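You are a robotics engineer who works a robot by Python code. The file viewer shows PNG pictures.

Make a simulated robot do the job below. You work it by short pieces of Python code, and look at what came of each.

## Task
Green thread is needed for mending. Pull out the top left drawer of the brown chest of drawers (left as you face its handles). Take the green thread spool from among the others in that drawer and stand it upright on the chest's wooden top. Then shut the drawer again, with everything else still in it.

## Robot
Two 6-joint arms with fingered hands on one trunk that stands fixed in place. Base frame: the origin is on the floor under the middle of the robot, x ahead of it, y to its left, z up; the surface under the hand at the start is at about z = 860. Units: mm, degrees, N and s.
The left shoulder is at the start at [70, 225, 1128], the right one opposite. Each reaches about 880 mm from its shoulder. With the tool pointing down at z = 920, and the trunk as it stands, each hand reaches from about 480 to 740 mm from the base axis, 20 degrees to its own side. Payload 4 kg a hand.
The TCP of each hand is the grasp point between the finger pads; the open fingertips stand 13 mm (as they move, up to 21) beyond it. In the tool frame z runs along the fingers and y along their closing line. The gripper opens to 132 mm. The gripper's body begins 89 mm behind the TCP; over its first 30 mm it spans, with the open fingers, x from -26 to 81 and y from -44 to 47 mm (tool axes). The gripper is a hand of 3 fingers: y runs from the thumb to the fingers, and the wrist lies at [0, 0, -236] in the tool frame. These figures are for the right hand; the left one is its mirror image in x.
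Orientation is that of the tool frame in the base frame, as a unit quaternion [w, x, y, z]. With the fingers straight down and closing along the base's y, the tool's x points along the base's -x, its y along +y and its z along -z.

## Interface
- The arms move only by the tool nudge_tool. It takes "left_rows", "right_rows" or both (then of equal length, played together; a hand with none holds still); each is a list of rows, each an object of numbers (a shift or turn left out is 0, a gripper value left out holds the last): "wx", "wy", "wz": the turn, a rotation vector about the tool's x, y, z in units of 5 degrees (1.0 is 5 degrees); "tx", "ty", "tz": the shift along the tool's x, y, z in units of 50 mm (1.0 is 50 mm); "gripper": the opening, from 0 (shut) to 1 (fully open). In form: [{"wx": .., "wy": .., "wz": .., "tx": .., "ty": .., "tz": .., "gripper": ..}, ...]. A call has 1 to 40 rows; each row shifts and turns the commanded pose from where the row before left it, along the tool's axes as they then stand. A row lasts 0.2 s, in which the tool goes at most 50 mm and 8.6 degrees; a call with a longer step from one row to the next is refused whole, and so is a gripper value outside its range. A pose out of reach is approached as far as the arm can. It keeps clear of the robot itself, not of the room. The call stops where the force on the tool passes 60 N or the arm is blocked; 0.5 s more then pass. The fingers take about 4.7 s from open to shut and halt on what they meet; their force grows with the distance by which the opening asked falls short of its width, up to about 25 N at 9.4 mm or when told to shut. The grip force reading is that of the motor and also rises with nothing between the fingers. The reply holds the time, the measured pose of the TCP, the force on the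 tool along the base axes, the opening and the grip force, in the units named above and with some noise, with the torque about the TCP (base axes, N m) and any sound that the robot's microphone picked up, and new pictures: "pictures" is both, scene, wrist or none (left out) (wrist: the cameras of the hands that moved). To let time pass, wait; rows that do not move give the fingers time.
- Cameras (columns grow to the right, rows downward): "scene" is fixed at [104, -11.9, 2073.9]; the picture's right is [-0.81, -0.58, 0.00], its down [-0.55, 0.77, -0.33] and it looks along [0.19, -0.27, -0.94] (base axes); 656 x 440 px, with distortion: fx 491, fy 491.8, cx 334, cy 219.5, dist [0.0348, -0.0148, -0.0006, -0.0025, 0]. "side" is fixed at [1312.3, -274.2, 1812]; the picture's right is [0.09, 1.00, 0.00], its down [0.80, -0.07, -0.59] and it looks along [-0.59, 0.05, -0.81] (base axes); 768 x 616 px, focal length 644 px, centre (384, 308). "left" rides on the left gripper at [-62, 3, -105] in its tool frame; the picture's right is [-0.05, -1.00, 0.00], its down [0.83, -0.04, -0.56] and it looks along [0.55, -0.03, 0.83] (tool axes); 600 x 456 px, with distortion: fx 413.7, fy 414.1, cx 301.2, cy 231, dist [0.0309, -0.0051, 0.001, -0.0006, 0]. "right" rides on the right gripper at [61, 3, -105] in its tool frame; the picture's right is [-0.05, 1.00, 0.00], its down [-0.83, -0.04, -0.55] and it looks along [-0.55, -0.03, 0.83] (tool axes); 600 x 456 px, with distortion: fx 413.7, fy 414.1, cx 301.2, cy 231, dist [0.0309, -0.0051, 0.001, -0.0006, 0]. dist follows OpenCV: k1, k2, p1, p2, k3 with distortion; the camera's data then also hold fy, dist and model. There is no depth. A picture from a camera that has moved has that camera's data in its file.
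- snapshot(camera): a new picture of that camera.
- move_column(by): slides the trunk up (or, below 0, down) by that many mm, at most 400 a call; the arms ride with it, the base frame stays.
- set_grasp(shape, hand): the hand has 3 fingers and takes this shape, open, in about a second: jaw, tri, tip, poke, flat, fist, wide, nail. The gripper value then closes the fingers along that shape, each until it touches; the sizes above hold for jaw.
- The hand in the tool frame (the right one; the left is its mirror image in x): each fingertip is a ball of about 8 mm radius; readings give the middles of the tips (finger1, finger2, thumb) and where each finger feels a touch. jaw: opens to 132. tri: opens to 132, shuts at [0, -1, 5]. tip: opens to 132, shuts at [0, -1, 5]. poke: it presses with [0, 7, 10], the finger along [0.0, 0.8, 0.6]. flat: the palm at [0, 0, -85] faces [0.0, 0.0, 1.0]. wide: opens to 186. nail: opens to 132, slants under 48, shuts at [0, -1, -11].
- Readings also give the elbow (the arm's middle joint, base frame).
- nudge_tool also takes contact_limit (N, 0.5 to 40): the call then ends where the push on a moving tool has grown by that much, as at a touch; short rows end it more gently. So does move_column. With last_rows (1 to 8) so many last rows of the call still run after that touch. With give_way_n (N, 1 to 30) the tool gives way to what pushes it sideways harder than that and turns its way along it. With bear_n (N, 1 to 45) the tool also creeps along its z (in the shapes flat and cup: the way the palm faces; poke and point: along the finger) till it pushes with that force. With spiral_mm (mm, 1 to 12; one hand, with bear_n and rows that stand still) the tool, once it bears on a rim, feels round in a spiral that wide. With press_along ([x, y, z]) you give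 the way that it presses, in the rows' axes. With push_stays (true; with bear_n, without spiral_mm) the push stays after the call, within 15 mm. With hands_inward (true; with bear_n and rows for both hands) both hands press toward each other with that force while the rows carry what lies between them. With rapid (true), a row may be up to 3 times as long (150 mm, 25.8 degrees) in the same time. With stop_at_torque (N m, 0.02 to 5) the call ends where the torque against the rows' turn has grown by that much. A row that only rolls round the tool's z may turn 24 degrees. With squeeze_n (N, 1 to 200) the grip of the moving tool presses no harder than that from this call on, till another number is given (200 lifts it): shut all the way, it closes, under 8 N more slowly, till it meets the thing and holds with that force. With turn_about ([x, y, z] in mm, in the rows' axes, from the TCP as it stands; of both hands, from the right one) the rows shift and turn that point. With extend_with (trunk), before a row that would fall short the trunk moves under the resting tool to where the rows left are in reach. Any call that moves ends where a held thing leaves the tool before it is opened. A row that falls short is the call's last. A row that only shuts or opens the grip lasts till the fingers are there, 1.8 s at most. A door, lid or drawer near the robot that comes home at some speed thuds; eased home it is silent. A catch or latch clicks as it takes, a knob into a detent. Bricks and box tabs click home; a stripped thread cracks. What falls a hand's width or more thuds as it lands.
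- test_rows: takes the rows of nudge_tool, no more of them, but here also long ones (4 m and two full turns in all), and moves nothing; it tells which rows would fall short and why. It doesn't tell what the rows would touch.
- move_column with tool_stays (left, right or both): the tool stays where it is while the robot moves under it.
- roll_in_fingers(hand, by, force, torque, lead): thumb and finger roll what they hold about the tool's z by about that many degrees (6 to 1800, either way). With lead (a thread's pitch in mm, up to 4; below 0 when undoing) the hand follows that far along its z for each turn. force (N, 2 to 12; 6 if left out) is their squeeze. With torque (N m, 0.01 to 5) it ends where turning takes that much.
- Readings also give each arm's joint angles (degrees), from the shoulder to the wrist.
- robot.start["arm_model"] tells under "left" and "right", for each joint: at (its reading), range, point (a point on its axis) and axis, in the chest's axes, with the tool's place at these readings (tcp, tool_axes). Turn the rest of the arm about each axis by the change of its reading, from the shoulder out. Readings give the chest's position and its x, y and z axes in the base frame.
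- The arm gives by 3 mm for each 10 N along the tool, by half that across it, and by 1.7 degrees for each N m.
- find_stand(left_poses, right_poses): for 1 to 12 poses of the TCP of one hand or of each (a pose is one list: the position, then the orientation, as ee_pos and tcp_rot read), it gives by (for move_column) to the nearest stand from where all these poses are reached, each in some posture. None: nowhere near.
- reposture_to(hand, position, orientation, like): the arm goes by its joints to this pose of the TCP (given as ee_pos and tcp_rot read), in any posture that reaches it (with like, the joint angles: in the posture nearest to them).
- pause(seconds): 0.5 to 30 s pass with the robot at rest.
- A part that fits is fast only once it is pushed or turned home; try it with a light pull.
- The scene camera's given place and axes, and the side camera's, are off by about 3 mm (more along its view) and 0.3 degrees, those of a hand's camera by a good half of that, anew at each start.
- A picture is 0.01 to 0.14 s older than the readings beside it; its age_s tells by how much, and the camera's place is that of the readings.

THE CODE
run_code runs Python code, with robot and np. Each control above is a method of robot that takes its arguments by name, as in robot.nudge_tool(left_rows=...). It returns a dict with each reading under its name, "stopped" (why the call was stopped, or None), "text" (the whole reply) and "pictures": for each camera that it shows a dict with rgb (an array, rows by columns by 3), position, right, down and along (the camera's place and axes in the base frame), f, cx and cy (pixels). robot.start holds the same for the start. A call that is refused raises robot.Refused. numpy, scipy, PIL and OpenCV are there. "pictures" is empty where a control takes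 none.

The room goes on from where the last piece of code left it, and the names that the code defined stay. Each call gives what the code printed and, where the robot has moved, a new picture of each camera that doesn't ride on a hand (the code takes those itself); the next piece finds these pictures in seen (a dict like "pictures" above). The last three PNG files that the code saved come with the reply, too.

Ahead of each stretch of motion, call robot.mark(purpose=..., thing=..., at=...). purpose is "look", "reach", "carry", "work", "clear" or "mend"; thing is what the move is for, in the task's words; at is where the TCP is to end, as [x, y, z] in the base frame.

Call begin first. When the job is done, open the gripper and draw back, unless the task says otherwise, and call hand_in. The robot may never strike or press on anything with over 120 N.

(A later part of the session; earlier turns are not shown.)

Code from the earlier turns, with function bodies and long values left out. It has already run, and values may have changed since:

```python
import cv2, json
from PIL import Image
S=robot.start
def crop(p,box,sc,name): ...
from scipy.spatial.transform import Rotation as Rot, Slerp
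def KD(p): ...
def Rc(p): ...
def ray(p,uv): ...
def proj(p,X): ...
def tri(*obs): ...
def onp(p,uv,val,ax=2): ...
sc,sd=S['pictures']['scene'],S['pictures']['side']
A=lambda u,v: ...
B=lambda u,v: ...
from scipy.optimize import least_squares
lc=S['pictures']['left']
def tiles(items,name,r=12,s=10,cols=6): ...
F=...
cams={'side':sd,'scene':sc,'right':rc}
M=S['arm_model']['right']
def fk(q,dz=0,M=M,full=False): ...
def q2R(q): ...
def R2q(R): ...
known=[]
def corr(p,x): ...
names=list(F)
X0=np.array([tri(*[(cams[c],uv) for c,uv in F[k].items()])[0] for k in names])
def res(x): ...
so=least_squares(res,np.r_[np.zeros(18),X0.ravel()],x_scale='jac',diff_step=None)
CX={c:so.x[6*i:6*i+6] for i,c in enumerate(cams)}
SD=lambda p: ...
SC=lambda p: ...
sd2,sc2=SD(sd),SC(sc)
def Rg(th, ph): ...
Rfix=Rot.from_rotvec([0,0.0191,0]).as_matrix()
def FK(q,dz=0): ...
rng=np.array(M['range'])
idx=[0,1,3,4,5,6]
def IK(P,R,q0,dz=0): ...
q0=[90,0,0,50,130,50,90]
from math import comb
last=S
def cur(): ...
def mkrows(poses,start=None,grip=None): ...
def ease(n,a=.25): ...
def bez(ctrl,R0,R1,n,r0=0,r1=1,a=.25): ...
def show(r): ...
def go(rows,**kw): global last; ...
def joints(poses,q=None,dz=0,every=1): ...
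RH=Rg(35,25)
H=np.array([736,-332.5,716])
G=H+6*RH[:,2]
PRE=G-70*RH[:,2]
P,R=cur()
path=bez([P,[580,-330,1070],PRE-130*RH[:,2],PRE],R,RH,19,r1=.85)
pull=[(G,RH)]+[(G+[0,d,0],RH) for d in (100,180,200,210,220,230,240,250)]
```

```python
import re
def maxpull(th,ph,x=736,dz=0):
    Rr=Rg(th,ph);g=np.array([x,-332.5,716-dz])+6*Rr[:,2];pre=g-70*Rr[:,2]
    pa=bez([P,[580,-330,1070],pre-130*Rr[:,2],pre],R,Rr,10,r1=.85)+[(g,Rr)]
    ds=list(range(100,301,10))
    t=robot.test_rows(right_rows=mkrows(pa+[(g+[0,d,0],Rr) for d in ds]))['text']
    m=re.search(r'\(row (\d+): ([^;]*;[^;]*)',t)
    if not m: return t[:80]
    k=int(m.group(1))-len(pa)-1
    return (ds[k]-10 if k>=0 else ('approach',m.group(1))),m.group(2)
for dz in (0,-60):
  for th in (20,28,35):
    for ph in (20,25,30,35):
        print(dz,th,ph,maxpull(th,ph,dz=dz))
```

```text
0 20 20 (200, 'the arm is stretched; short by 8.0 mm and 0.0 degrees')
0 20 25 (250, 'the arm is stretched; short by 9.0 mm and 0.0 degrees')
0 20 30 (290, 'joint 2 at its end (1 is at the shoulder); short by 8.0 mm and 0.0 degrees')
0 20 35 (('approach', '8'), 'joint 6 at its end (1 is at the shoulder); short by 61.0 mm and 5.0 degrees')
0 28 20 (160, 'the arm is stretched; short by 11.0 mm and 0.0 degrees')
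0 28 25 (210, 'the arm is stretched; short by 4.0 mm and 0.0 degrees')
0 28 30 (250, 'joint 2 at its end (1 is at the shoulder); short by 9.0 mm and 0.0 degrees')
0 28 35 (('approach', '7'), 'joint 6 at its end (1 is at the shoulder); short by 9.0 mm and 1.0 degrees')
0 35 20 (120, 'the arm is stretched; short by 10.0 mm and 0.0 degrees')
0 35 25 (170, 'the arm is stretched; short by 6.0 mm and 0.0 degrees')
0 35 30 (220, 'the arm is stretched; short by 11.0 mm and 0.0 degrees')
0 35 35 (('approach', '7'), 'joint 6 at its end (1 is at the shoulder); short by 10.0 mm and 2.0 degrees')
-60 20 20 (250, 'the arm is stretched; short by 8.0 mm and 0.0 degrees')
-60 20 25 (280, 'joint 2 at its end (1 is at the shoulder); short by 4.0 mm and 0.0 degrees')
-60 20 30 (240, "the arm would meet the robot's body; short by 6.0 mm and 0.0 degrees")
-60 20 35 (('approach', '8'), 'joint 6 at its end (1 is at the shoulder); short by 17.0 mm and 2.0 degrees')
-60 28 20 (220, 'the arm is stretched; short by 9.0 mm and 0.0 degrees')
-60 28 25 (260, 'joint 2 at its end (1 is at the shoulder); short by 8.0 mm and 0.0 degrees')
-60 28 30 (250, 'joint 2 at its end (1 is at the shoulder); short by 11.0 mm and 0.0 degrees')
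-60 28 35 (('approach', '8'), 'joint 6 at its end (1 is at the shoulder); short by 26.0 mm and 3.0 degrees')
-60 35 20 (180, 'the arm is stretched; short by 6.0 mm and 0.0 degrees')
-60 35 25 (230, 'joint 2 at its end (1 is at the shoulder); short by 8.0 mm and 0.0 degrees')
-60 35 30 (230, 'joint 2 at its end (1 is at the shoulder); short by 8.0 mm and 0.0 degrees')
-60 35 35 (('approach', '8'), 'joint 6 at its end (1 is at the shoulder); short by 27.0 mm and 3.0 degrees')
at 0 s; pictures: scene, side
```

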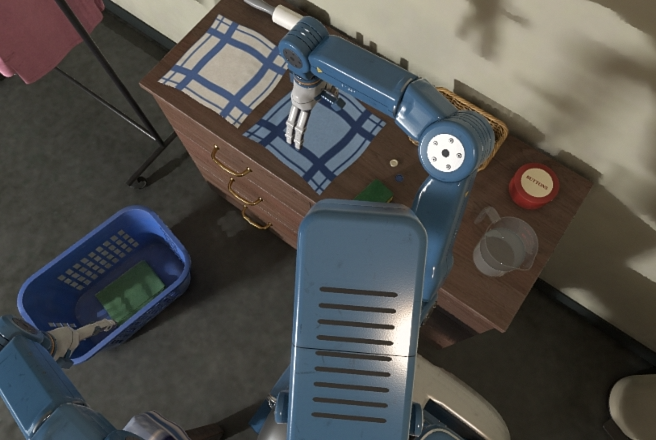

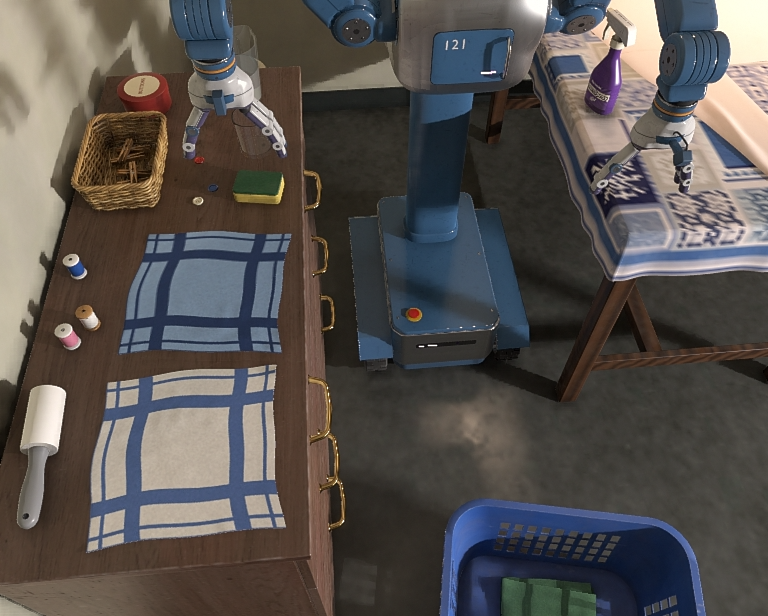

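```python
RH=Rg(28,28);H=np.array([730,-332.5,716]);G=H+6*RH[:,2];PRE=G-60*RH[:,2]
P,R=cur()
path=bez([P,[600,-335,1070],PRE+[-45,50,130],PRE],R,RH,19,r1=1)
joints(path+[(G,RH)])
pull=[(G,RH)]+[(G+[0,d,0],RH) for d in (100,180,200,210,220,230,240,250,260)]
print(robot.test_rows(right_rows=mkrows(path+pull))['text'])
print(robot.test_rows(right_rows=mkrows(path))['text'], PRE+RH@[0.3,-75.3,4])
for i,(p,r) in enumerate(path):
    op=max(32,132-28*0.2*(i+1))
    pts=np.array([[0,-op/2-18,10],[0,-max(48,op/2+10),-35],[28,-46,-89],[-28,-46,-89],[81,-12,-100],[0,-45,-236],[40,-30,-200]])@r.T+p
    d=np.hypot(np.maximum(pts[:,1]+361,0),np.maximum(pts[:,2]-860,0));print(i,d.round())
```

```text
0 [ 475. -440. 1119.] [170.  35.   0.  87. 145.  84.  88.] 5.5
1 [ 483. -434. 1116.] [170.  34.   0.  88. 145.  82.  89.] 1.9
2 [ 495. -423. 1110.] [169.  32.   0.  90. 146.  78.  89.] 0.0
3 [ 512. -408. 1099.] [166.  29.   0.  90. 148.  73.  90.] 0.0
4 [ 533. -390. 1083.] [163.  25.   0.  92. 150.  67.  91.] 0.0
5 [ 554. -372. 1063.] [160.  20.   0.  93. 151.  61.  93.] 0.0
6 [ 573. -355. 1041.] [157.  16.   0.  94. 152.  55.  94.] 0.0
7 [ 591. -340. 1017.] [153.  12.   0.  94. 153.  49.  97.] 0.0
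8 [ 607. -326.  991.] [149.   9.   0.  95. 152.  43. 100.] 0.0
9 [ 623. -315.  963.] [145.   6.   0.  95. 150.  37. 104.] 0.0
10 [ 637. -306.  933.] [141.   3.   0.  94. 146.  33. 110.] 0.0
11 [ 651. -299.  903.] [136.   0.   0.  93. 140.  28. 118.] 0.0
12 [ 664. -295.  872.] [131.  -1.   0.  91. 131.  25. 128.] 0.0
13 [ 676. -294.  840.] [125.  -2.   0.  89. 120.  24. 140.] 0.0
14 [ 686. -297.  810.] [120.  -3.   0.  85. 109.  23. 151.] 0.0
15 [ 695. -301.  787.] [116.  -3.   0.  83. 100.  24. 159.] 0.0
16 [ 700. -306.  771.] [112.  -2.   0.  80.  95.  24. 164.] 0.0
17 [ 704. -309.  761.] [110.  -2.   0.  79.  91.  25. 167.] 0.0
18 [ 705. -310.  758.] [110.  -2.   0.  78.  90.  25. 167.] 0.0
19 [ 733. -335.  711.] [ 99.   1.   0.  63.  97.  24. 157.] 0.0
right hand would fall short: row 29 (row 29: joint 2 at its end (1 is at the shoulder); short by 9.0 mm and 0.0 degrees; no clear posture reaches the last pose from here; it does with the tool turned by [19.0, -14.0, 19.0] degrees about the base axes; with extend_with the robot looks for a place from which the rows are in reach)
right fingertips at the last pose, as now bent (base frame): [[724.0, -15.0, 669.0], [745.0, -9.0, 679.0], [734.0, -143.0, 745.0]]
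every row is in reach
right fingertips at the last pose, as now bent (base frame): [[696.0, -249.0, 716.0], [717.0, -244.0, 726.0], [705.0, -378.0, 792.0]] [ 706.26 -378.33  790.21]
0 [250. 295. 349. 348. 362. 496. 461.]
1 [247. 292. 346. 345. 358. 493. 457.]
2 [242. 287. 340. 340. 350. 487. 451.]
3 [233. 278. 330. 331. 337. 477. 439.]
4 [220. 264. 314. 317. 319. 462. 422.]
5 [202. 245. 294. 300. 296. 442. 401.]
6 [182. 224. 272. 279. 271. 419. 377.]
7 [159. 201. 247. 256. 244. 394. 351.]
8 [134. 175. 221. 232. 216. 368. 324.]
9 [108. 148. 193. 206. 188. 341. 296.]
10 [ 80. 121. 165. 180. 161. 313. 267.]
11 [ 52.  94. 137. 154. 134. 285. 239.]
12 [ 27.  68. 109. 128. 109. 256. 210.]
13 [ 22.  45.  82. 103.  88. 227. 181.]
14 [ 22.  34.  60.  81.  76. 199. 155.]
15 [ 21.  31.  49.  66.  72. 178. 135.]
16 [ 19.  27.  45.  58.  68. 162. 121.]
17 [ 18.  24.  42.  54.  65. 153. 114.]
18 [ 17.  23.  41.  53.  64. 150. 111.]
at 0 s; pictures: scene, side
```

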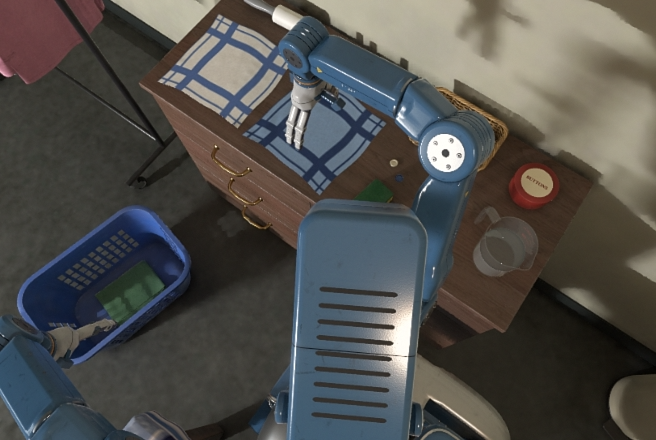

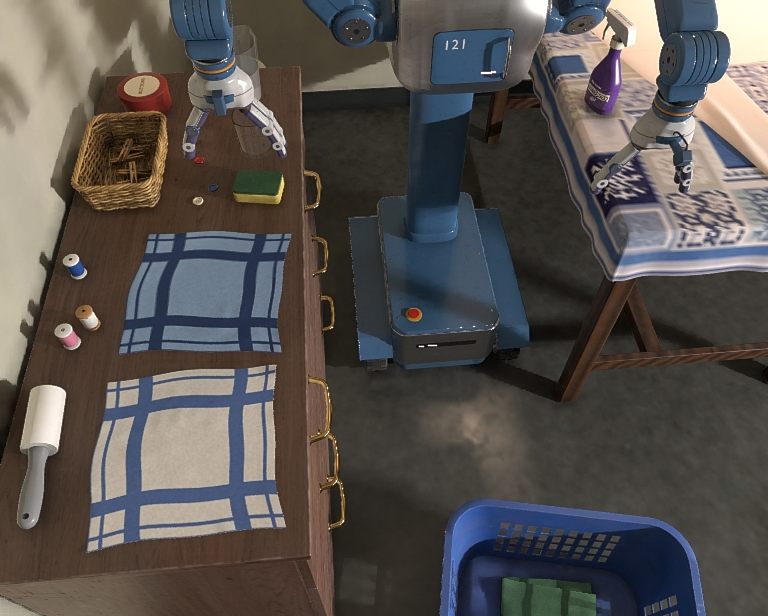

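```python
path=bez([P,[600,-330,1070],PRE+[-45,55,130],PRE],R,RH,22,r1=1)
robot.mark(purpose='reach',thing='top left drawer handle',at=G.round().tolist())
r=go(mkrows(path,grip=32/132),pictures='wrist')
w1=r['pictures']['right'];crop(w1,(0,0,600,456),2,'a.png')
print(PRE,np.degrees(Rot.from_matrix(cur()[1]@RH.T).as_rotvec()),FK(r['right_joint angles'])[0],fk(r['right_joint angles'])[0])
LOG=[S,r]
```

```text
time_s: 5.5
right_ee_pos: [703.2, -310.3, 759.8]
right_tcp_rot: [0.231, -0.056, 0.942, -0.236]
right_ft_force: [-0.2, -0.2, -0.5]
right_wrist_torque: [0.0, -0.01, -0.01]
right_opening: 32.0
right_grasp_force: 0.1
right_shape: jaw
right_fingertips: [[11.9, 23.6, 4.6], [-12.5, 23.8, 4.9], [0.0, -24.6, 4.4]]
right_joint angles: [109.9, -1.9, 0.0, 78.0, 92.5, 25.1, 165.6]
right_elbow: [383.8, -215.4, 1212.9]
right joints allow a turn about the tool's z of: [10.0, -330.0]
trunk travel left (down, up): [-661.0, 179.0]
chest position: [22.3, -0.3, 1127.0]
chest axes: [[0.9998, -0.0003, -0.0192], [0.0003, 1.0, 0.0], [0.0192, 0.0, 0.9998]]
[ 704.65 -310.12  758.1 ] [-0.08  0.34 -0.41] [ 704.06 -310.51  759.05] [ 689.44 -310.51  772.36]
at 6 s; pictures: scene, side, a.png
```

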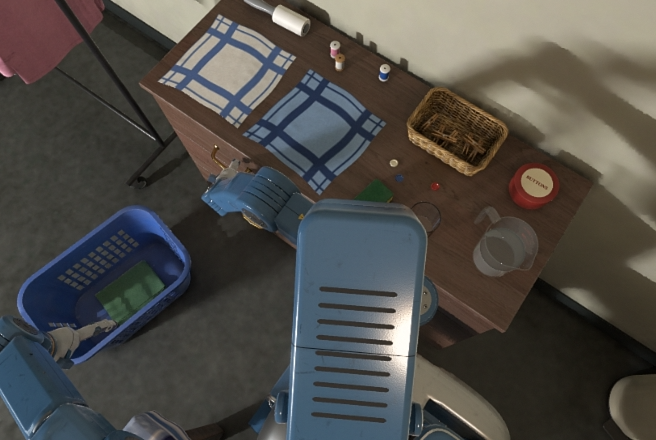

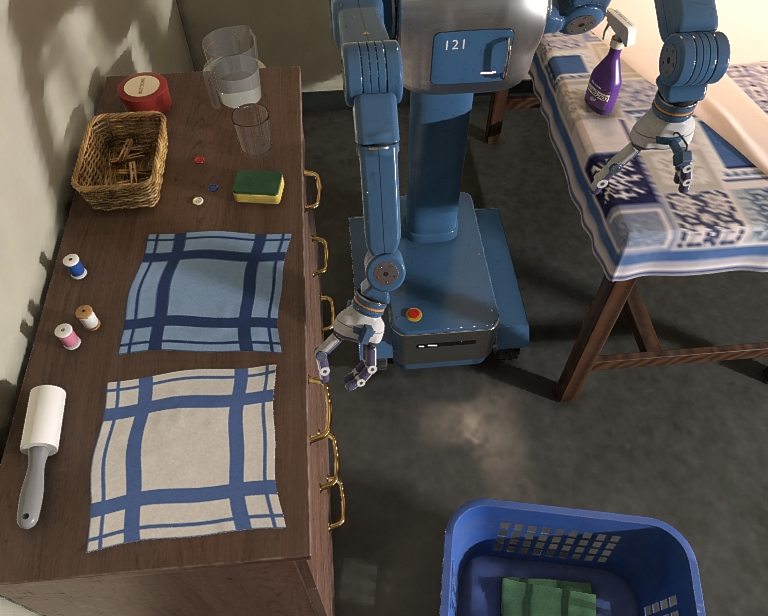

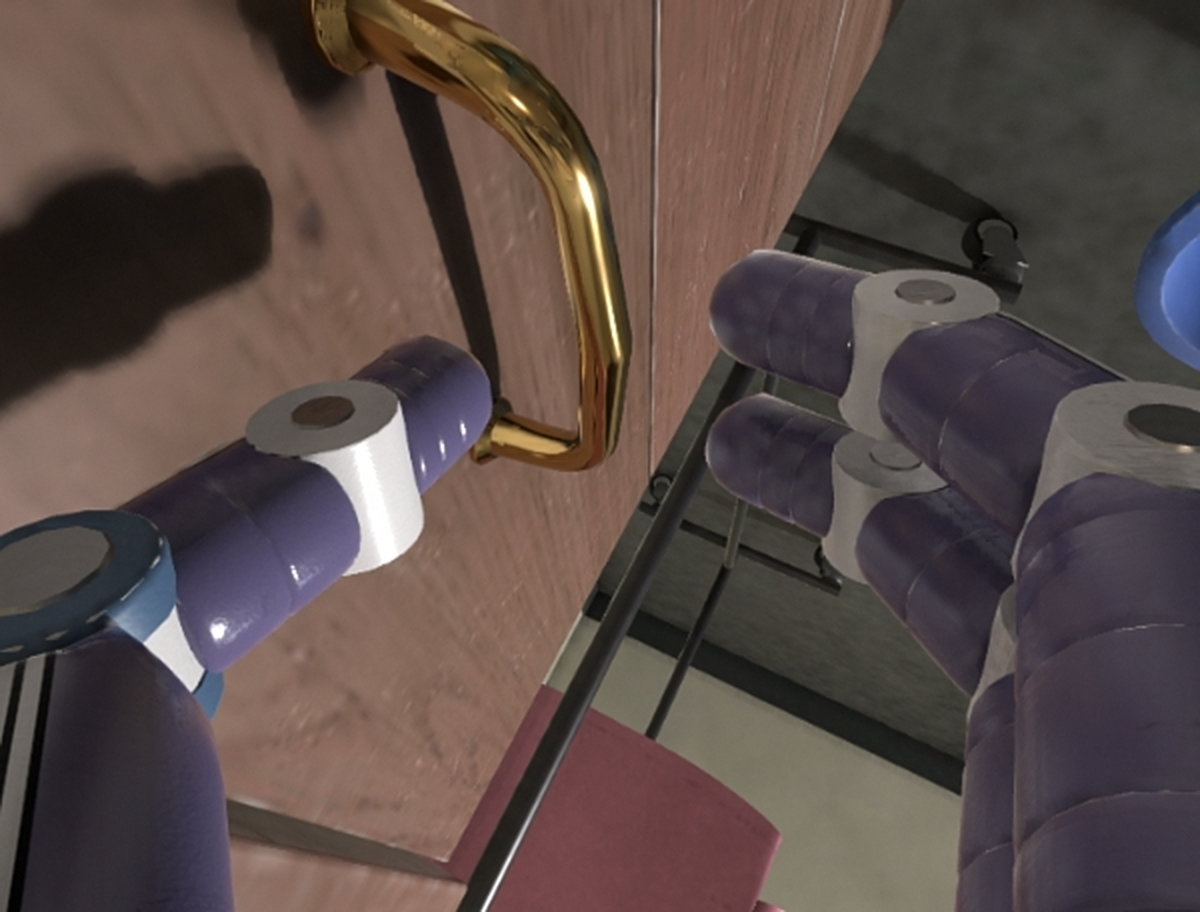

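```python
W=lambda u,v:(u/2-.5,v/2-.5)
P,R=cur()
def intool(p,uv,x):
    o,d=ray(p,uv);o=R.T@(o-P);d=R.T@d;return o+d*(x-o[0])/d[0]
print('thumb mid',intool(w1,W(45,570),12),intool(w1,W(165,555),11),'distal',intool(w1,W(323,411),10),intool(w1,W(398,405),9.5))
print('finger',intool(w1,W(925,292),22),intool(w1,W(1180,425),23))
s1=SD(seen['side'])
print('foot-x',tri((w1,W(333,20)),(sd2,A(345,197)),(sc2,B(595,548))))
print('foot+x',tri((w1,W(487,432)),(sd2,A(352,501)),(sc2,B(430,435))))
# bar centre line: y from side cam, z from wrist cam
barw=np.array([W(*u) for u in [(430,40),(520,100),(572,175),(590,260),(603,350),(600,410),(595,445)]])
bars=np.array([A(*u) for u in [(400,207),(425,222),(438,260),(443,300),(446,345),(444,400),(440,450),(425,476)]])
barc=np.array([B(*u) for u in [(413,485),(425,508),(450,528),(478,545),(510,564),(540,575),(565,570)]])
def dpl(pl,u):
    a,b=pl[:-1],pl[1:];t=np.clip(((u-a)*(b-a)).sum(1)/((b-a)**2).sum(1),0,1);d=u-(a+t[:,None]*(b-a));i=np.argmin((d**2).sum(1));e=(b-a)[i];return (e[0]*d[i,1]-e[1]*d[i,0])/np.linalg.norm(e)
for x in (700,715,730,742,760,775):
    s=least_squares(lambda v:[dpl(barw,proj(w1,[x,*v])[0])/4,dpl(bars,proj(sd2,[x,*v])[0])/.6,dpl(barc,proj(sc2,[x,*v])[0])/.6],[-333,720.])
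    print(x,s.x,s.fun)
crop(seen['side'],(290,290,410,450),7,'a.png')
```

```text
thumb mid [ 12.   -51.3  -43.83] [ 11.   -41.55 -41.12] distal [ 10.   -34.51 -12.04] [  9.5  -25.31 -10.42]
finger [ 22.    40.18 -11.08] [ 23.    50.5  -43.99]
foot-x (array([ 678.19, -369.17,  726.13]), [1.7, 1.4, 0.6])
foot+x (array([ 805.99, -369.59,  724.04]), [1.4, 0.8, 1.2])
700 [-335.77  719.69] [0.11 0.12 0.3 ]
715 [-333.19  719.92] [-0.17 -0.12 -0.39]
730 [-332.38  719.57] [-0.18 -0.18 -0.48]
742 [-332.12  718.82] [-0.26 -0.25 -0.65]
760 [-333.56  714.62] [-0.73 -0.42 -1.36]
775 [-334.68  715.53] [-0.56 -0.73 -1.67]
at 6 s; pictures: a.png
```

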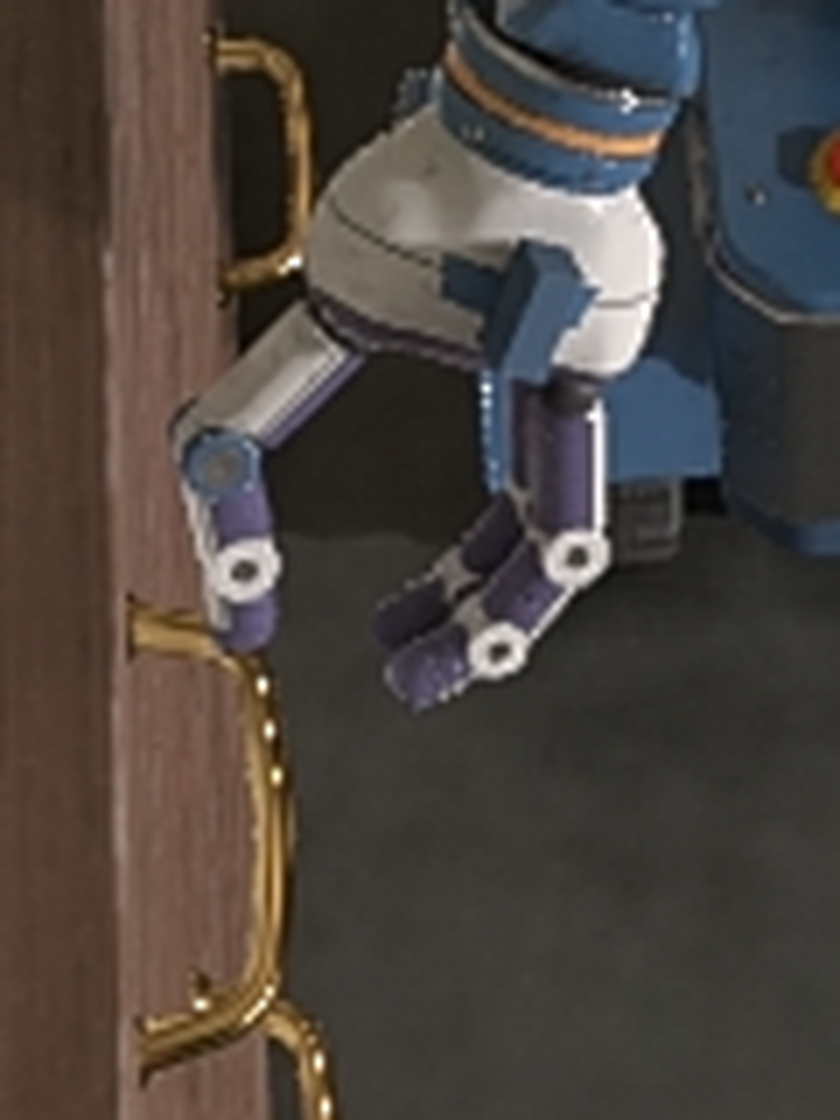

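```python
RH=Rg(30,28);G=np.array([733,-327.5,711]);P,R=cur()
path=bez([P,G],R,RH,7)
print(robot.test_rows(right_rows=mkrows(path+[(G+[0,d,0],RH) for d in (100,200,210,220,230,240)]))['text'])
r=go(mkrows(path),contact_limit=8,pictures='wrist')
crop(r['pictures']['right'],(0,0,600,456),2,'a.png')
if not r['stopped']:
    r=go([dict(ty=-.03,gripper=0),dict(ty=-.03,gripper=0),dict(gripper=0),dict(gripper=0),dict(gripper=0)],pictures='wrist')
    crop(r['pictures']['right'],(0,0,600,456),2,'b.png')
```

```text
every row is in reach
right fingertips at the last pose, as now bent (base frame): [[724.0, -71.0, 690.0], [745.0, -65.0, 700.0], [734.0, -110.0, 720.0]]
time_s: 8.4
right_ee_pos: [735.2, -326.7, 710.2]
right_tcp_rot: [0.232, -0.063, 0.938, -0.249]
right_ft_force: [1.1, 0.8, -0.1]
right_wrist_torque: [-0.04, -0.01, -0.01]
right_opening: 32.0
right_grasp_force: 0.1
right_shape: jaw
right_fingertips: [[11.9, 23.6, 4.6], [-12.5, 23.8, 4.9], [0.0, -24.6, 4.4]]
right_joint angles: [97.7, -0.2, 0.0, 61.1, 98.6, 26.4, 155.4]
right_elbow: [394.0, -225.0, 1142.7]
right joints allow a turn about the tool's z of: [20.0, -320.0]
trunk travel left (down, up): [-661.0, 179.0]
chest position: [22.4, -0.5, 1127.0]
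chest axes: [[0.9998, -0.0003, -0.0193], [0.0003, 1.0, 0.0001], [0.0193, -0.0001, 0.9998]]
time_s: 9.9
right_ee_pos: [734.9, -331.0, 711.9]
right_tcp_rot: [0.232, -0.064, 0.938, -0.249]
right_ft_force: [-0.6, -0.5, -0.2]
right_mean force: [-0.11, -0.51, -0.27]
right_wrist_torque: [0.01, -0.01, -0.01]
right_opening: 8.0
right_grasp_force: 0.1
right_shape: jaw
right_fingertips: [[12.0, 9.0, 5.1], [-12.3, 9.6, 4.5], [-0.1, -13.6, 3.4]]
right_touch: [-, -, [-1.1, -10.7, -7.8]]
right_joint angles: [98.0, 0.2, 0.0, 61.5, 98.2, 26.1, 155.6]
right_elbow: [393.2, -224.3, 1142.2]
right joints allow a turn about the tool's z of: [20.0, -320.0]
trunk travel left (down, up): [-661.0, 179.0]
chest position: [22.4, -0.3, 1127.0]
chest axes: [[0.9998, -0.0002, -0.0193], [0.0002, 1.0, 0.0], [0.0193, 0.0, 0.9998]]
at 10 s; pictures: scene, side, a.png, b.png
```

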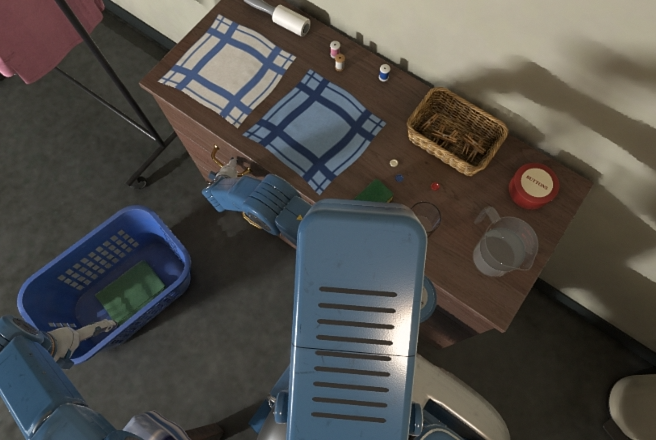

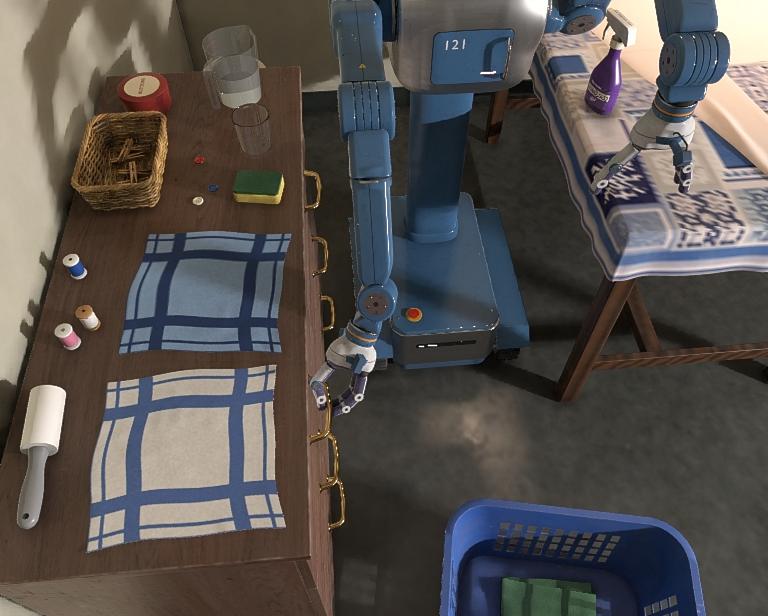

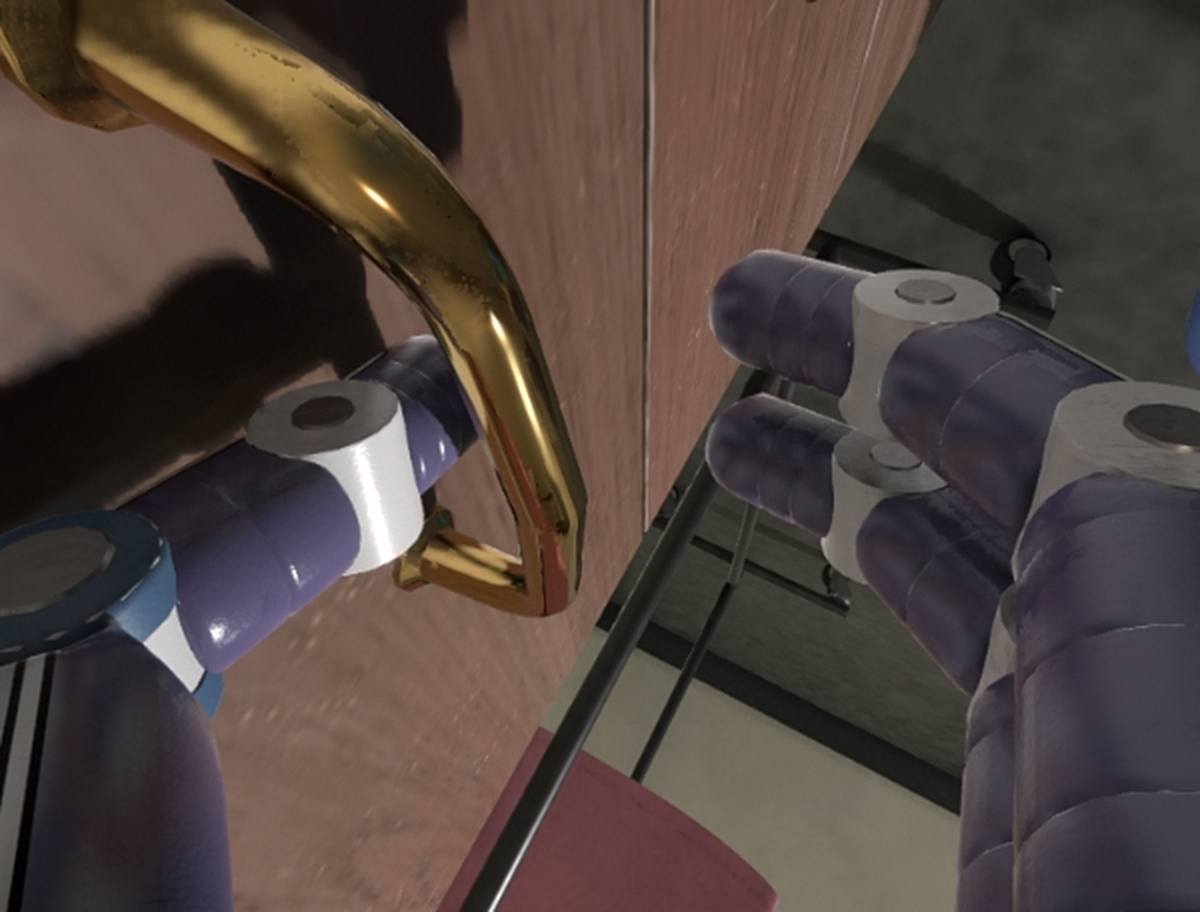

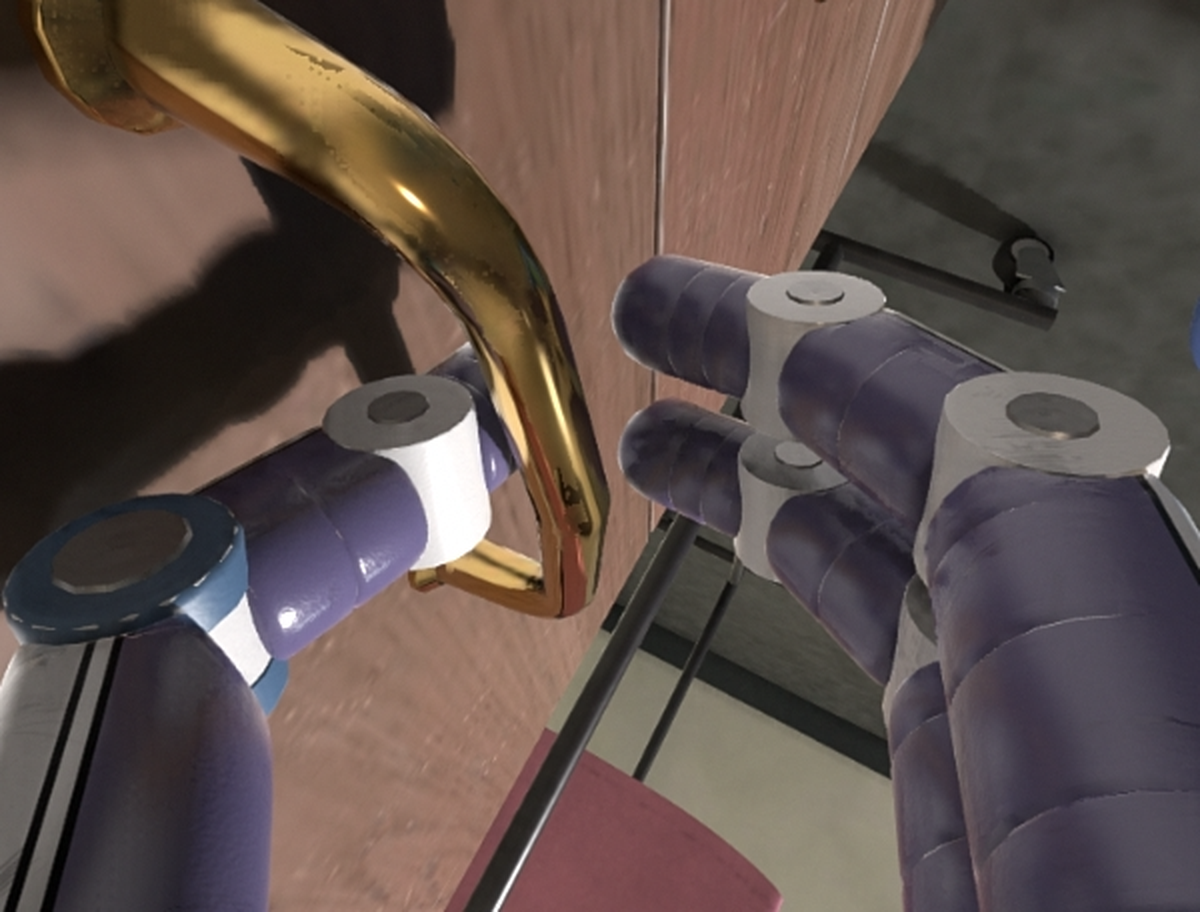

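```python
P,R=cur();G0=P.copy();R0g=R.copy()
OUT=P+[0,235,0]
path=bez([P,OUT],RH,RH,22,a=.3)
rows=mkrows(path,start=(P,RH),grip=0)
print(robot.test_rows(right_rows=rows)['text'])
robot.mark(purpose='work',thing='top left drawer',at=OUT.round().tolist())
r=go(rows,pictures='both')
crop(r['pictures']['right'],(0,0,600,456),2,'a.png')
crop(r['pictures']['side'],(280,240,500,580),4,'b.png')
crop(r['pictures']['scene'],(80,80,330,300),4,'c.png')
```

```text
every row is in reach
right fingertips at the last pose, as now bent (base frame): [[724.0, -94.0, 700.0], [745.0, -88.0, 710.0], [735.0, -108.0, 716.0]]
time_s: 14.8
right_ee_pos: [733.3, -95.3, 709.8]
right_tcp_rot: [0.231, -0.062, 0.938, -0.251]
right_ft_force: [0.6, -3.6, -0.2]
right_wrist_torque: [0.02, 0.08, 0.07]
right_opening: 0.0
right_grasp_force: 25.1
right_shape: jaw
right_fingertips: [[11.6, -1.9, 1.8], [-12.3, 0.9, 2.9], [-0.1, -4.8, 2.0]]
right_touch: [-, [-10.1, -0.5, -0.4], -]
right_joint angles: [86.8, -23.1, 0.0, 36.5, 123.5, 47.2, 144.4]
right_elbow: [363.9, -99.2, 1083.9]
right joints allow a turn about the tool's z of: [40.0, -310.0]
trunk travel left (down, up): [-661.0, 179.0]
chest position: [23.4, -0.7, 1127.3]
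chest axes: [[0.9998, -0.0002, -0.02], [0.0002, 1.0, 0.0006], [0.02, -0.0006, 0.9998]]
Traceback (most recent call last):
  File "code13", line 10, in <module>
    crop(r['pictures']['side'],(280,240,500,580),4,'b.png')
         ~~~~~~~~~~~~~^^^^^^^^
KeyError: 'side'
at 15 s; pictures: scene, side, a.png
```

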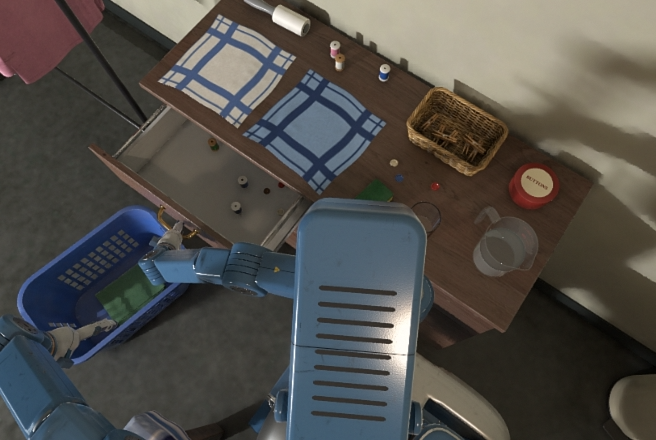

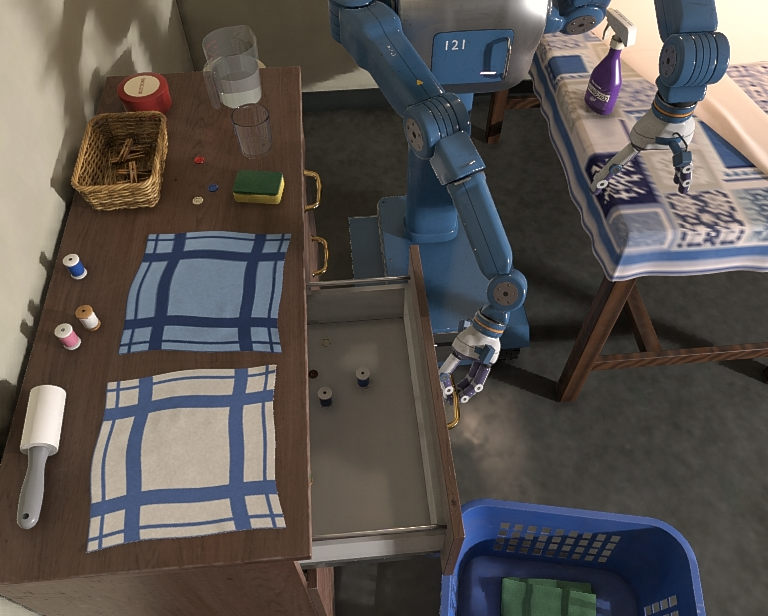

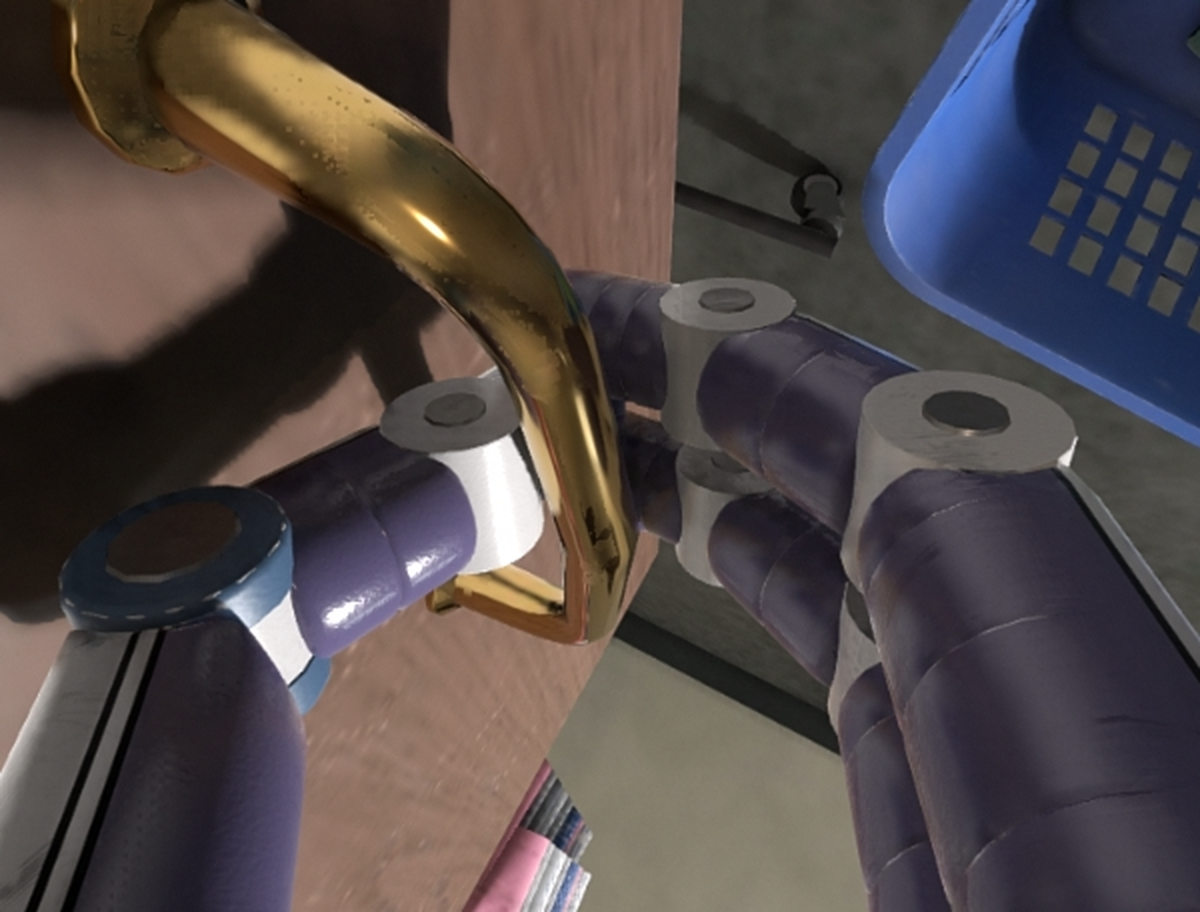

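```python
def avg(cam,n=6):
    ps=[robot.snapshot(camera=cam)['pictures'][cam] for _ in range(n)]
    p=dict(ps[0]);p['rgbf']=np.mean([q['rgb'].astype(float) for q in ps],0);p['rgb']=p['rgbf'].round().astype(np.uint8);return p
def cropg(p,box,sc,name,g=2.0):
    a=p.get('rgbf',p['rgb']).astype(np.float32)[box[1]:box[3],box[0]:box[2]]*g
    a=cv2.resize(a,None,fx=sc,fy=sc,interpolation=cv2.INTER_CUBIC);Image.fromarray(np.clip(a,0,255).astype(np.uint8)).save(name)
sdo,sco=SD(avg('side')),SC(avg('scene'))
cropg(sco,(190,125,300,225),10,'a.png');cropg(sdo,(295,320,395,500),7,'b.png')
```

```text
at 15 s; pictures: a.png, b.png
```

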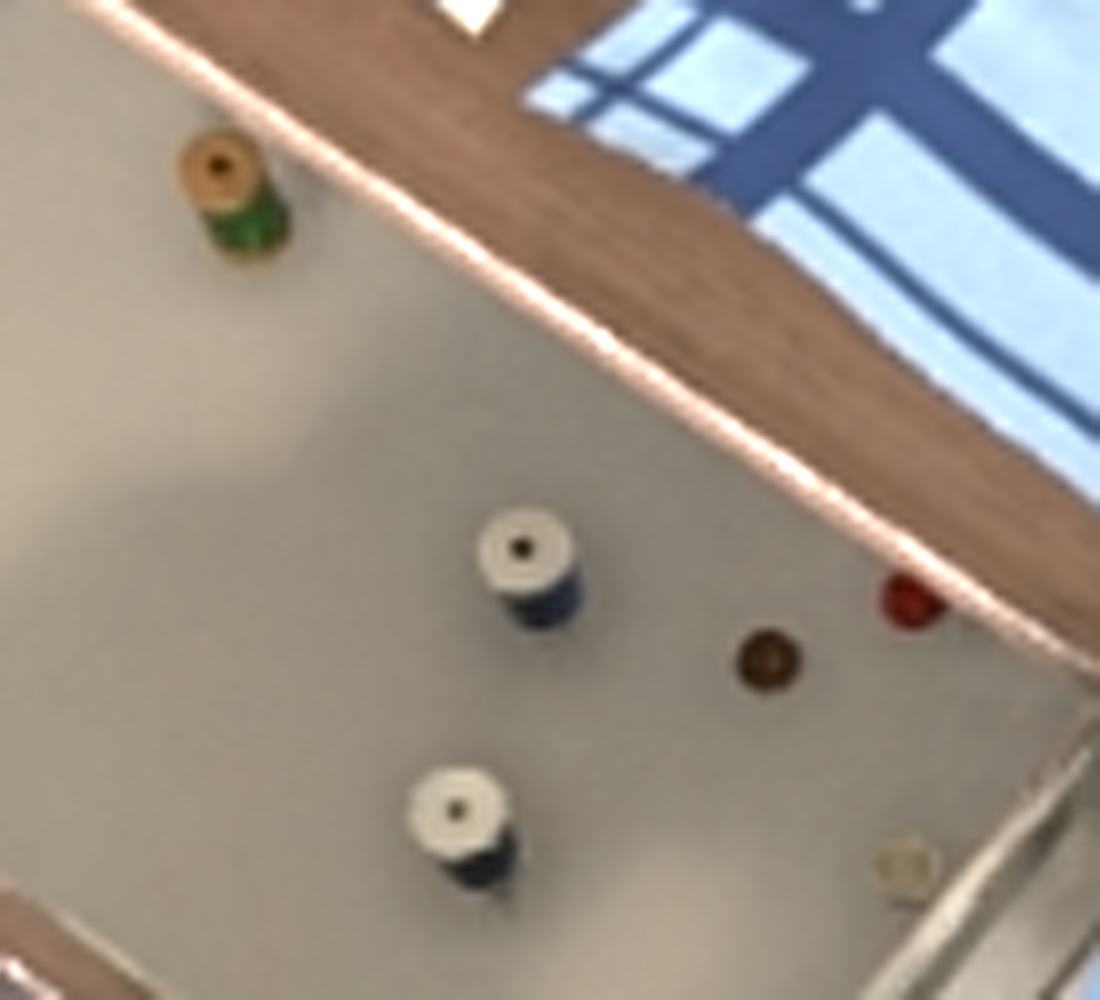

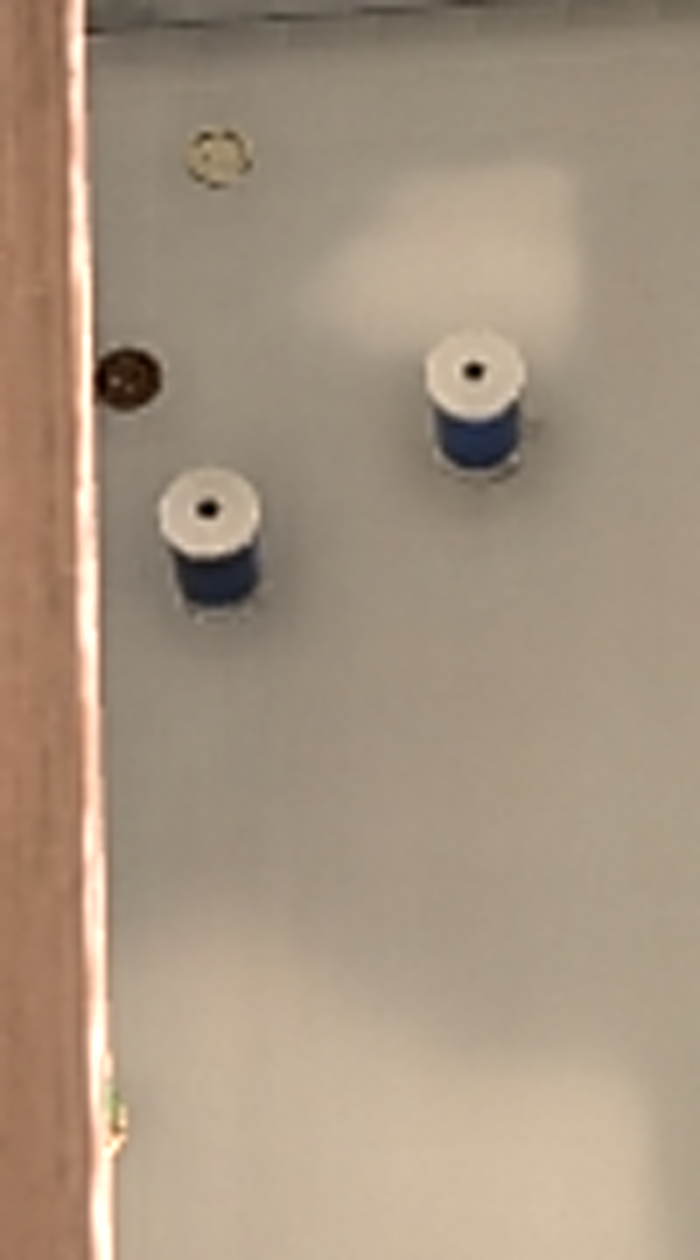

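```python
C=lambda u,v:(190+u/10-.5,125+v/10-.5);D=lambda u,v:(295+u/7-.5,320+v/7-.5)
for n,a,b in [('blue1',(522,548),(208,509)),('blue2',(457,810),(474,371)),('btn',(768,661),(128,379)),('btn2',(905,868),(218,157))]:
    print(n,tri((sco,C(*a)),(sdo,D(*b))))
for z in (660,670,680,690): print('green top',onp(sco,C(219,166),z))
for z in (620,630,640): print('green bottom',onp(sco,C(251,227),z),onp(sdo,D(128,1122),z))
print('diam',onp(sdo,D(160,512),680)-onp(sdo,D(260,512),680), onp(sco,C(178,168),680)-onp(sco,C(265,168),680), onp(sco,C(478,550),680)-onp(sco,C(575,550),680))
cropg(sdo,(290,230,490,590),4,'a.png',1.5);cropg(sco,(80,85,320,275),5,'b.png',1.5)
```

```text
blue1 (array([ 689.8 , -340.81,  686.81]), [0.5, 0.5])
blue2 (array([ 651.69, -262.86,  686.28]), [0.4, 0.4])
btn (array([ 620.68, -365.49,  645.29]), [0.3, 0.3])
btn2 (array([ 543.86, -335.85,  644.84]), [0.2, 0.2])
green top [ 863.56 -393.57  660.  ]
green top [ 858.2  -390.87  670.  ]
green top [ 852.83 -388.16  680.  ]
green top [ 847.47 -385.45  690.  ]
green bottom [ 862.12 -393.39  620.  ] [ 840.73 -374.12  620.  ]
green bottom [ 856.92 -390.76  630.  ] [ 844.69 -373.31  630.  ]
green bottom [ 851.71 -388.13  640.  ] [ 848.65 -372.5   640.  ]
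diam [ -2.66 -28.28   0.  ] [22.13 16.02  0.  ] [24.14 17.4   0.  ]
at 15 s; pictures: a.png, b.png
```

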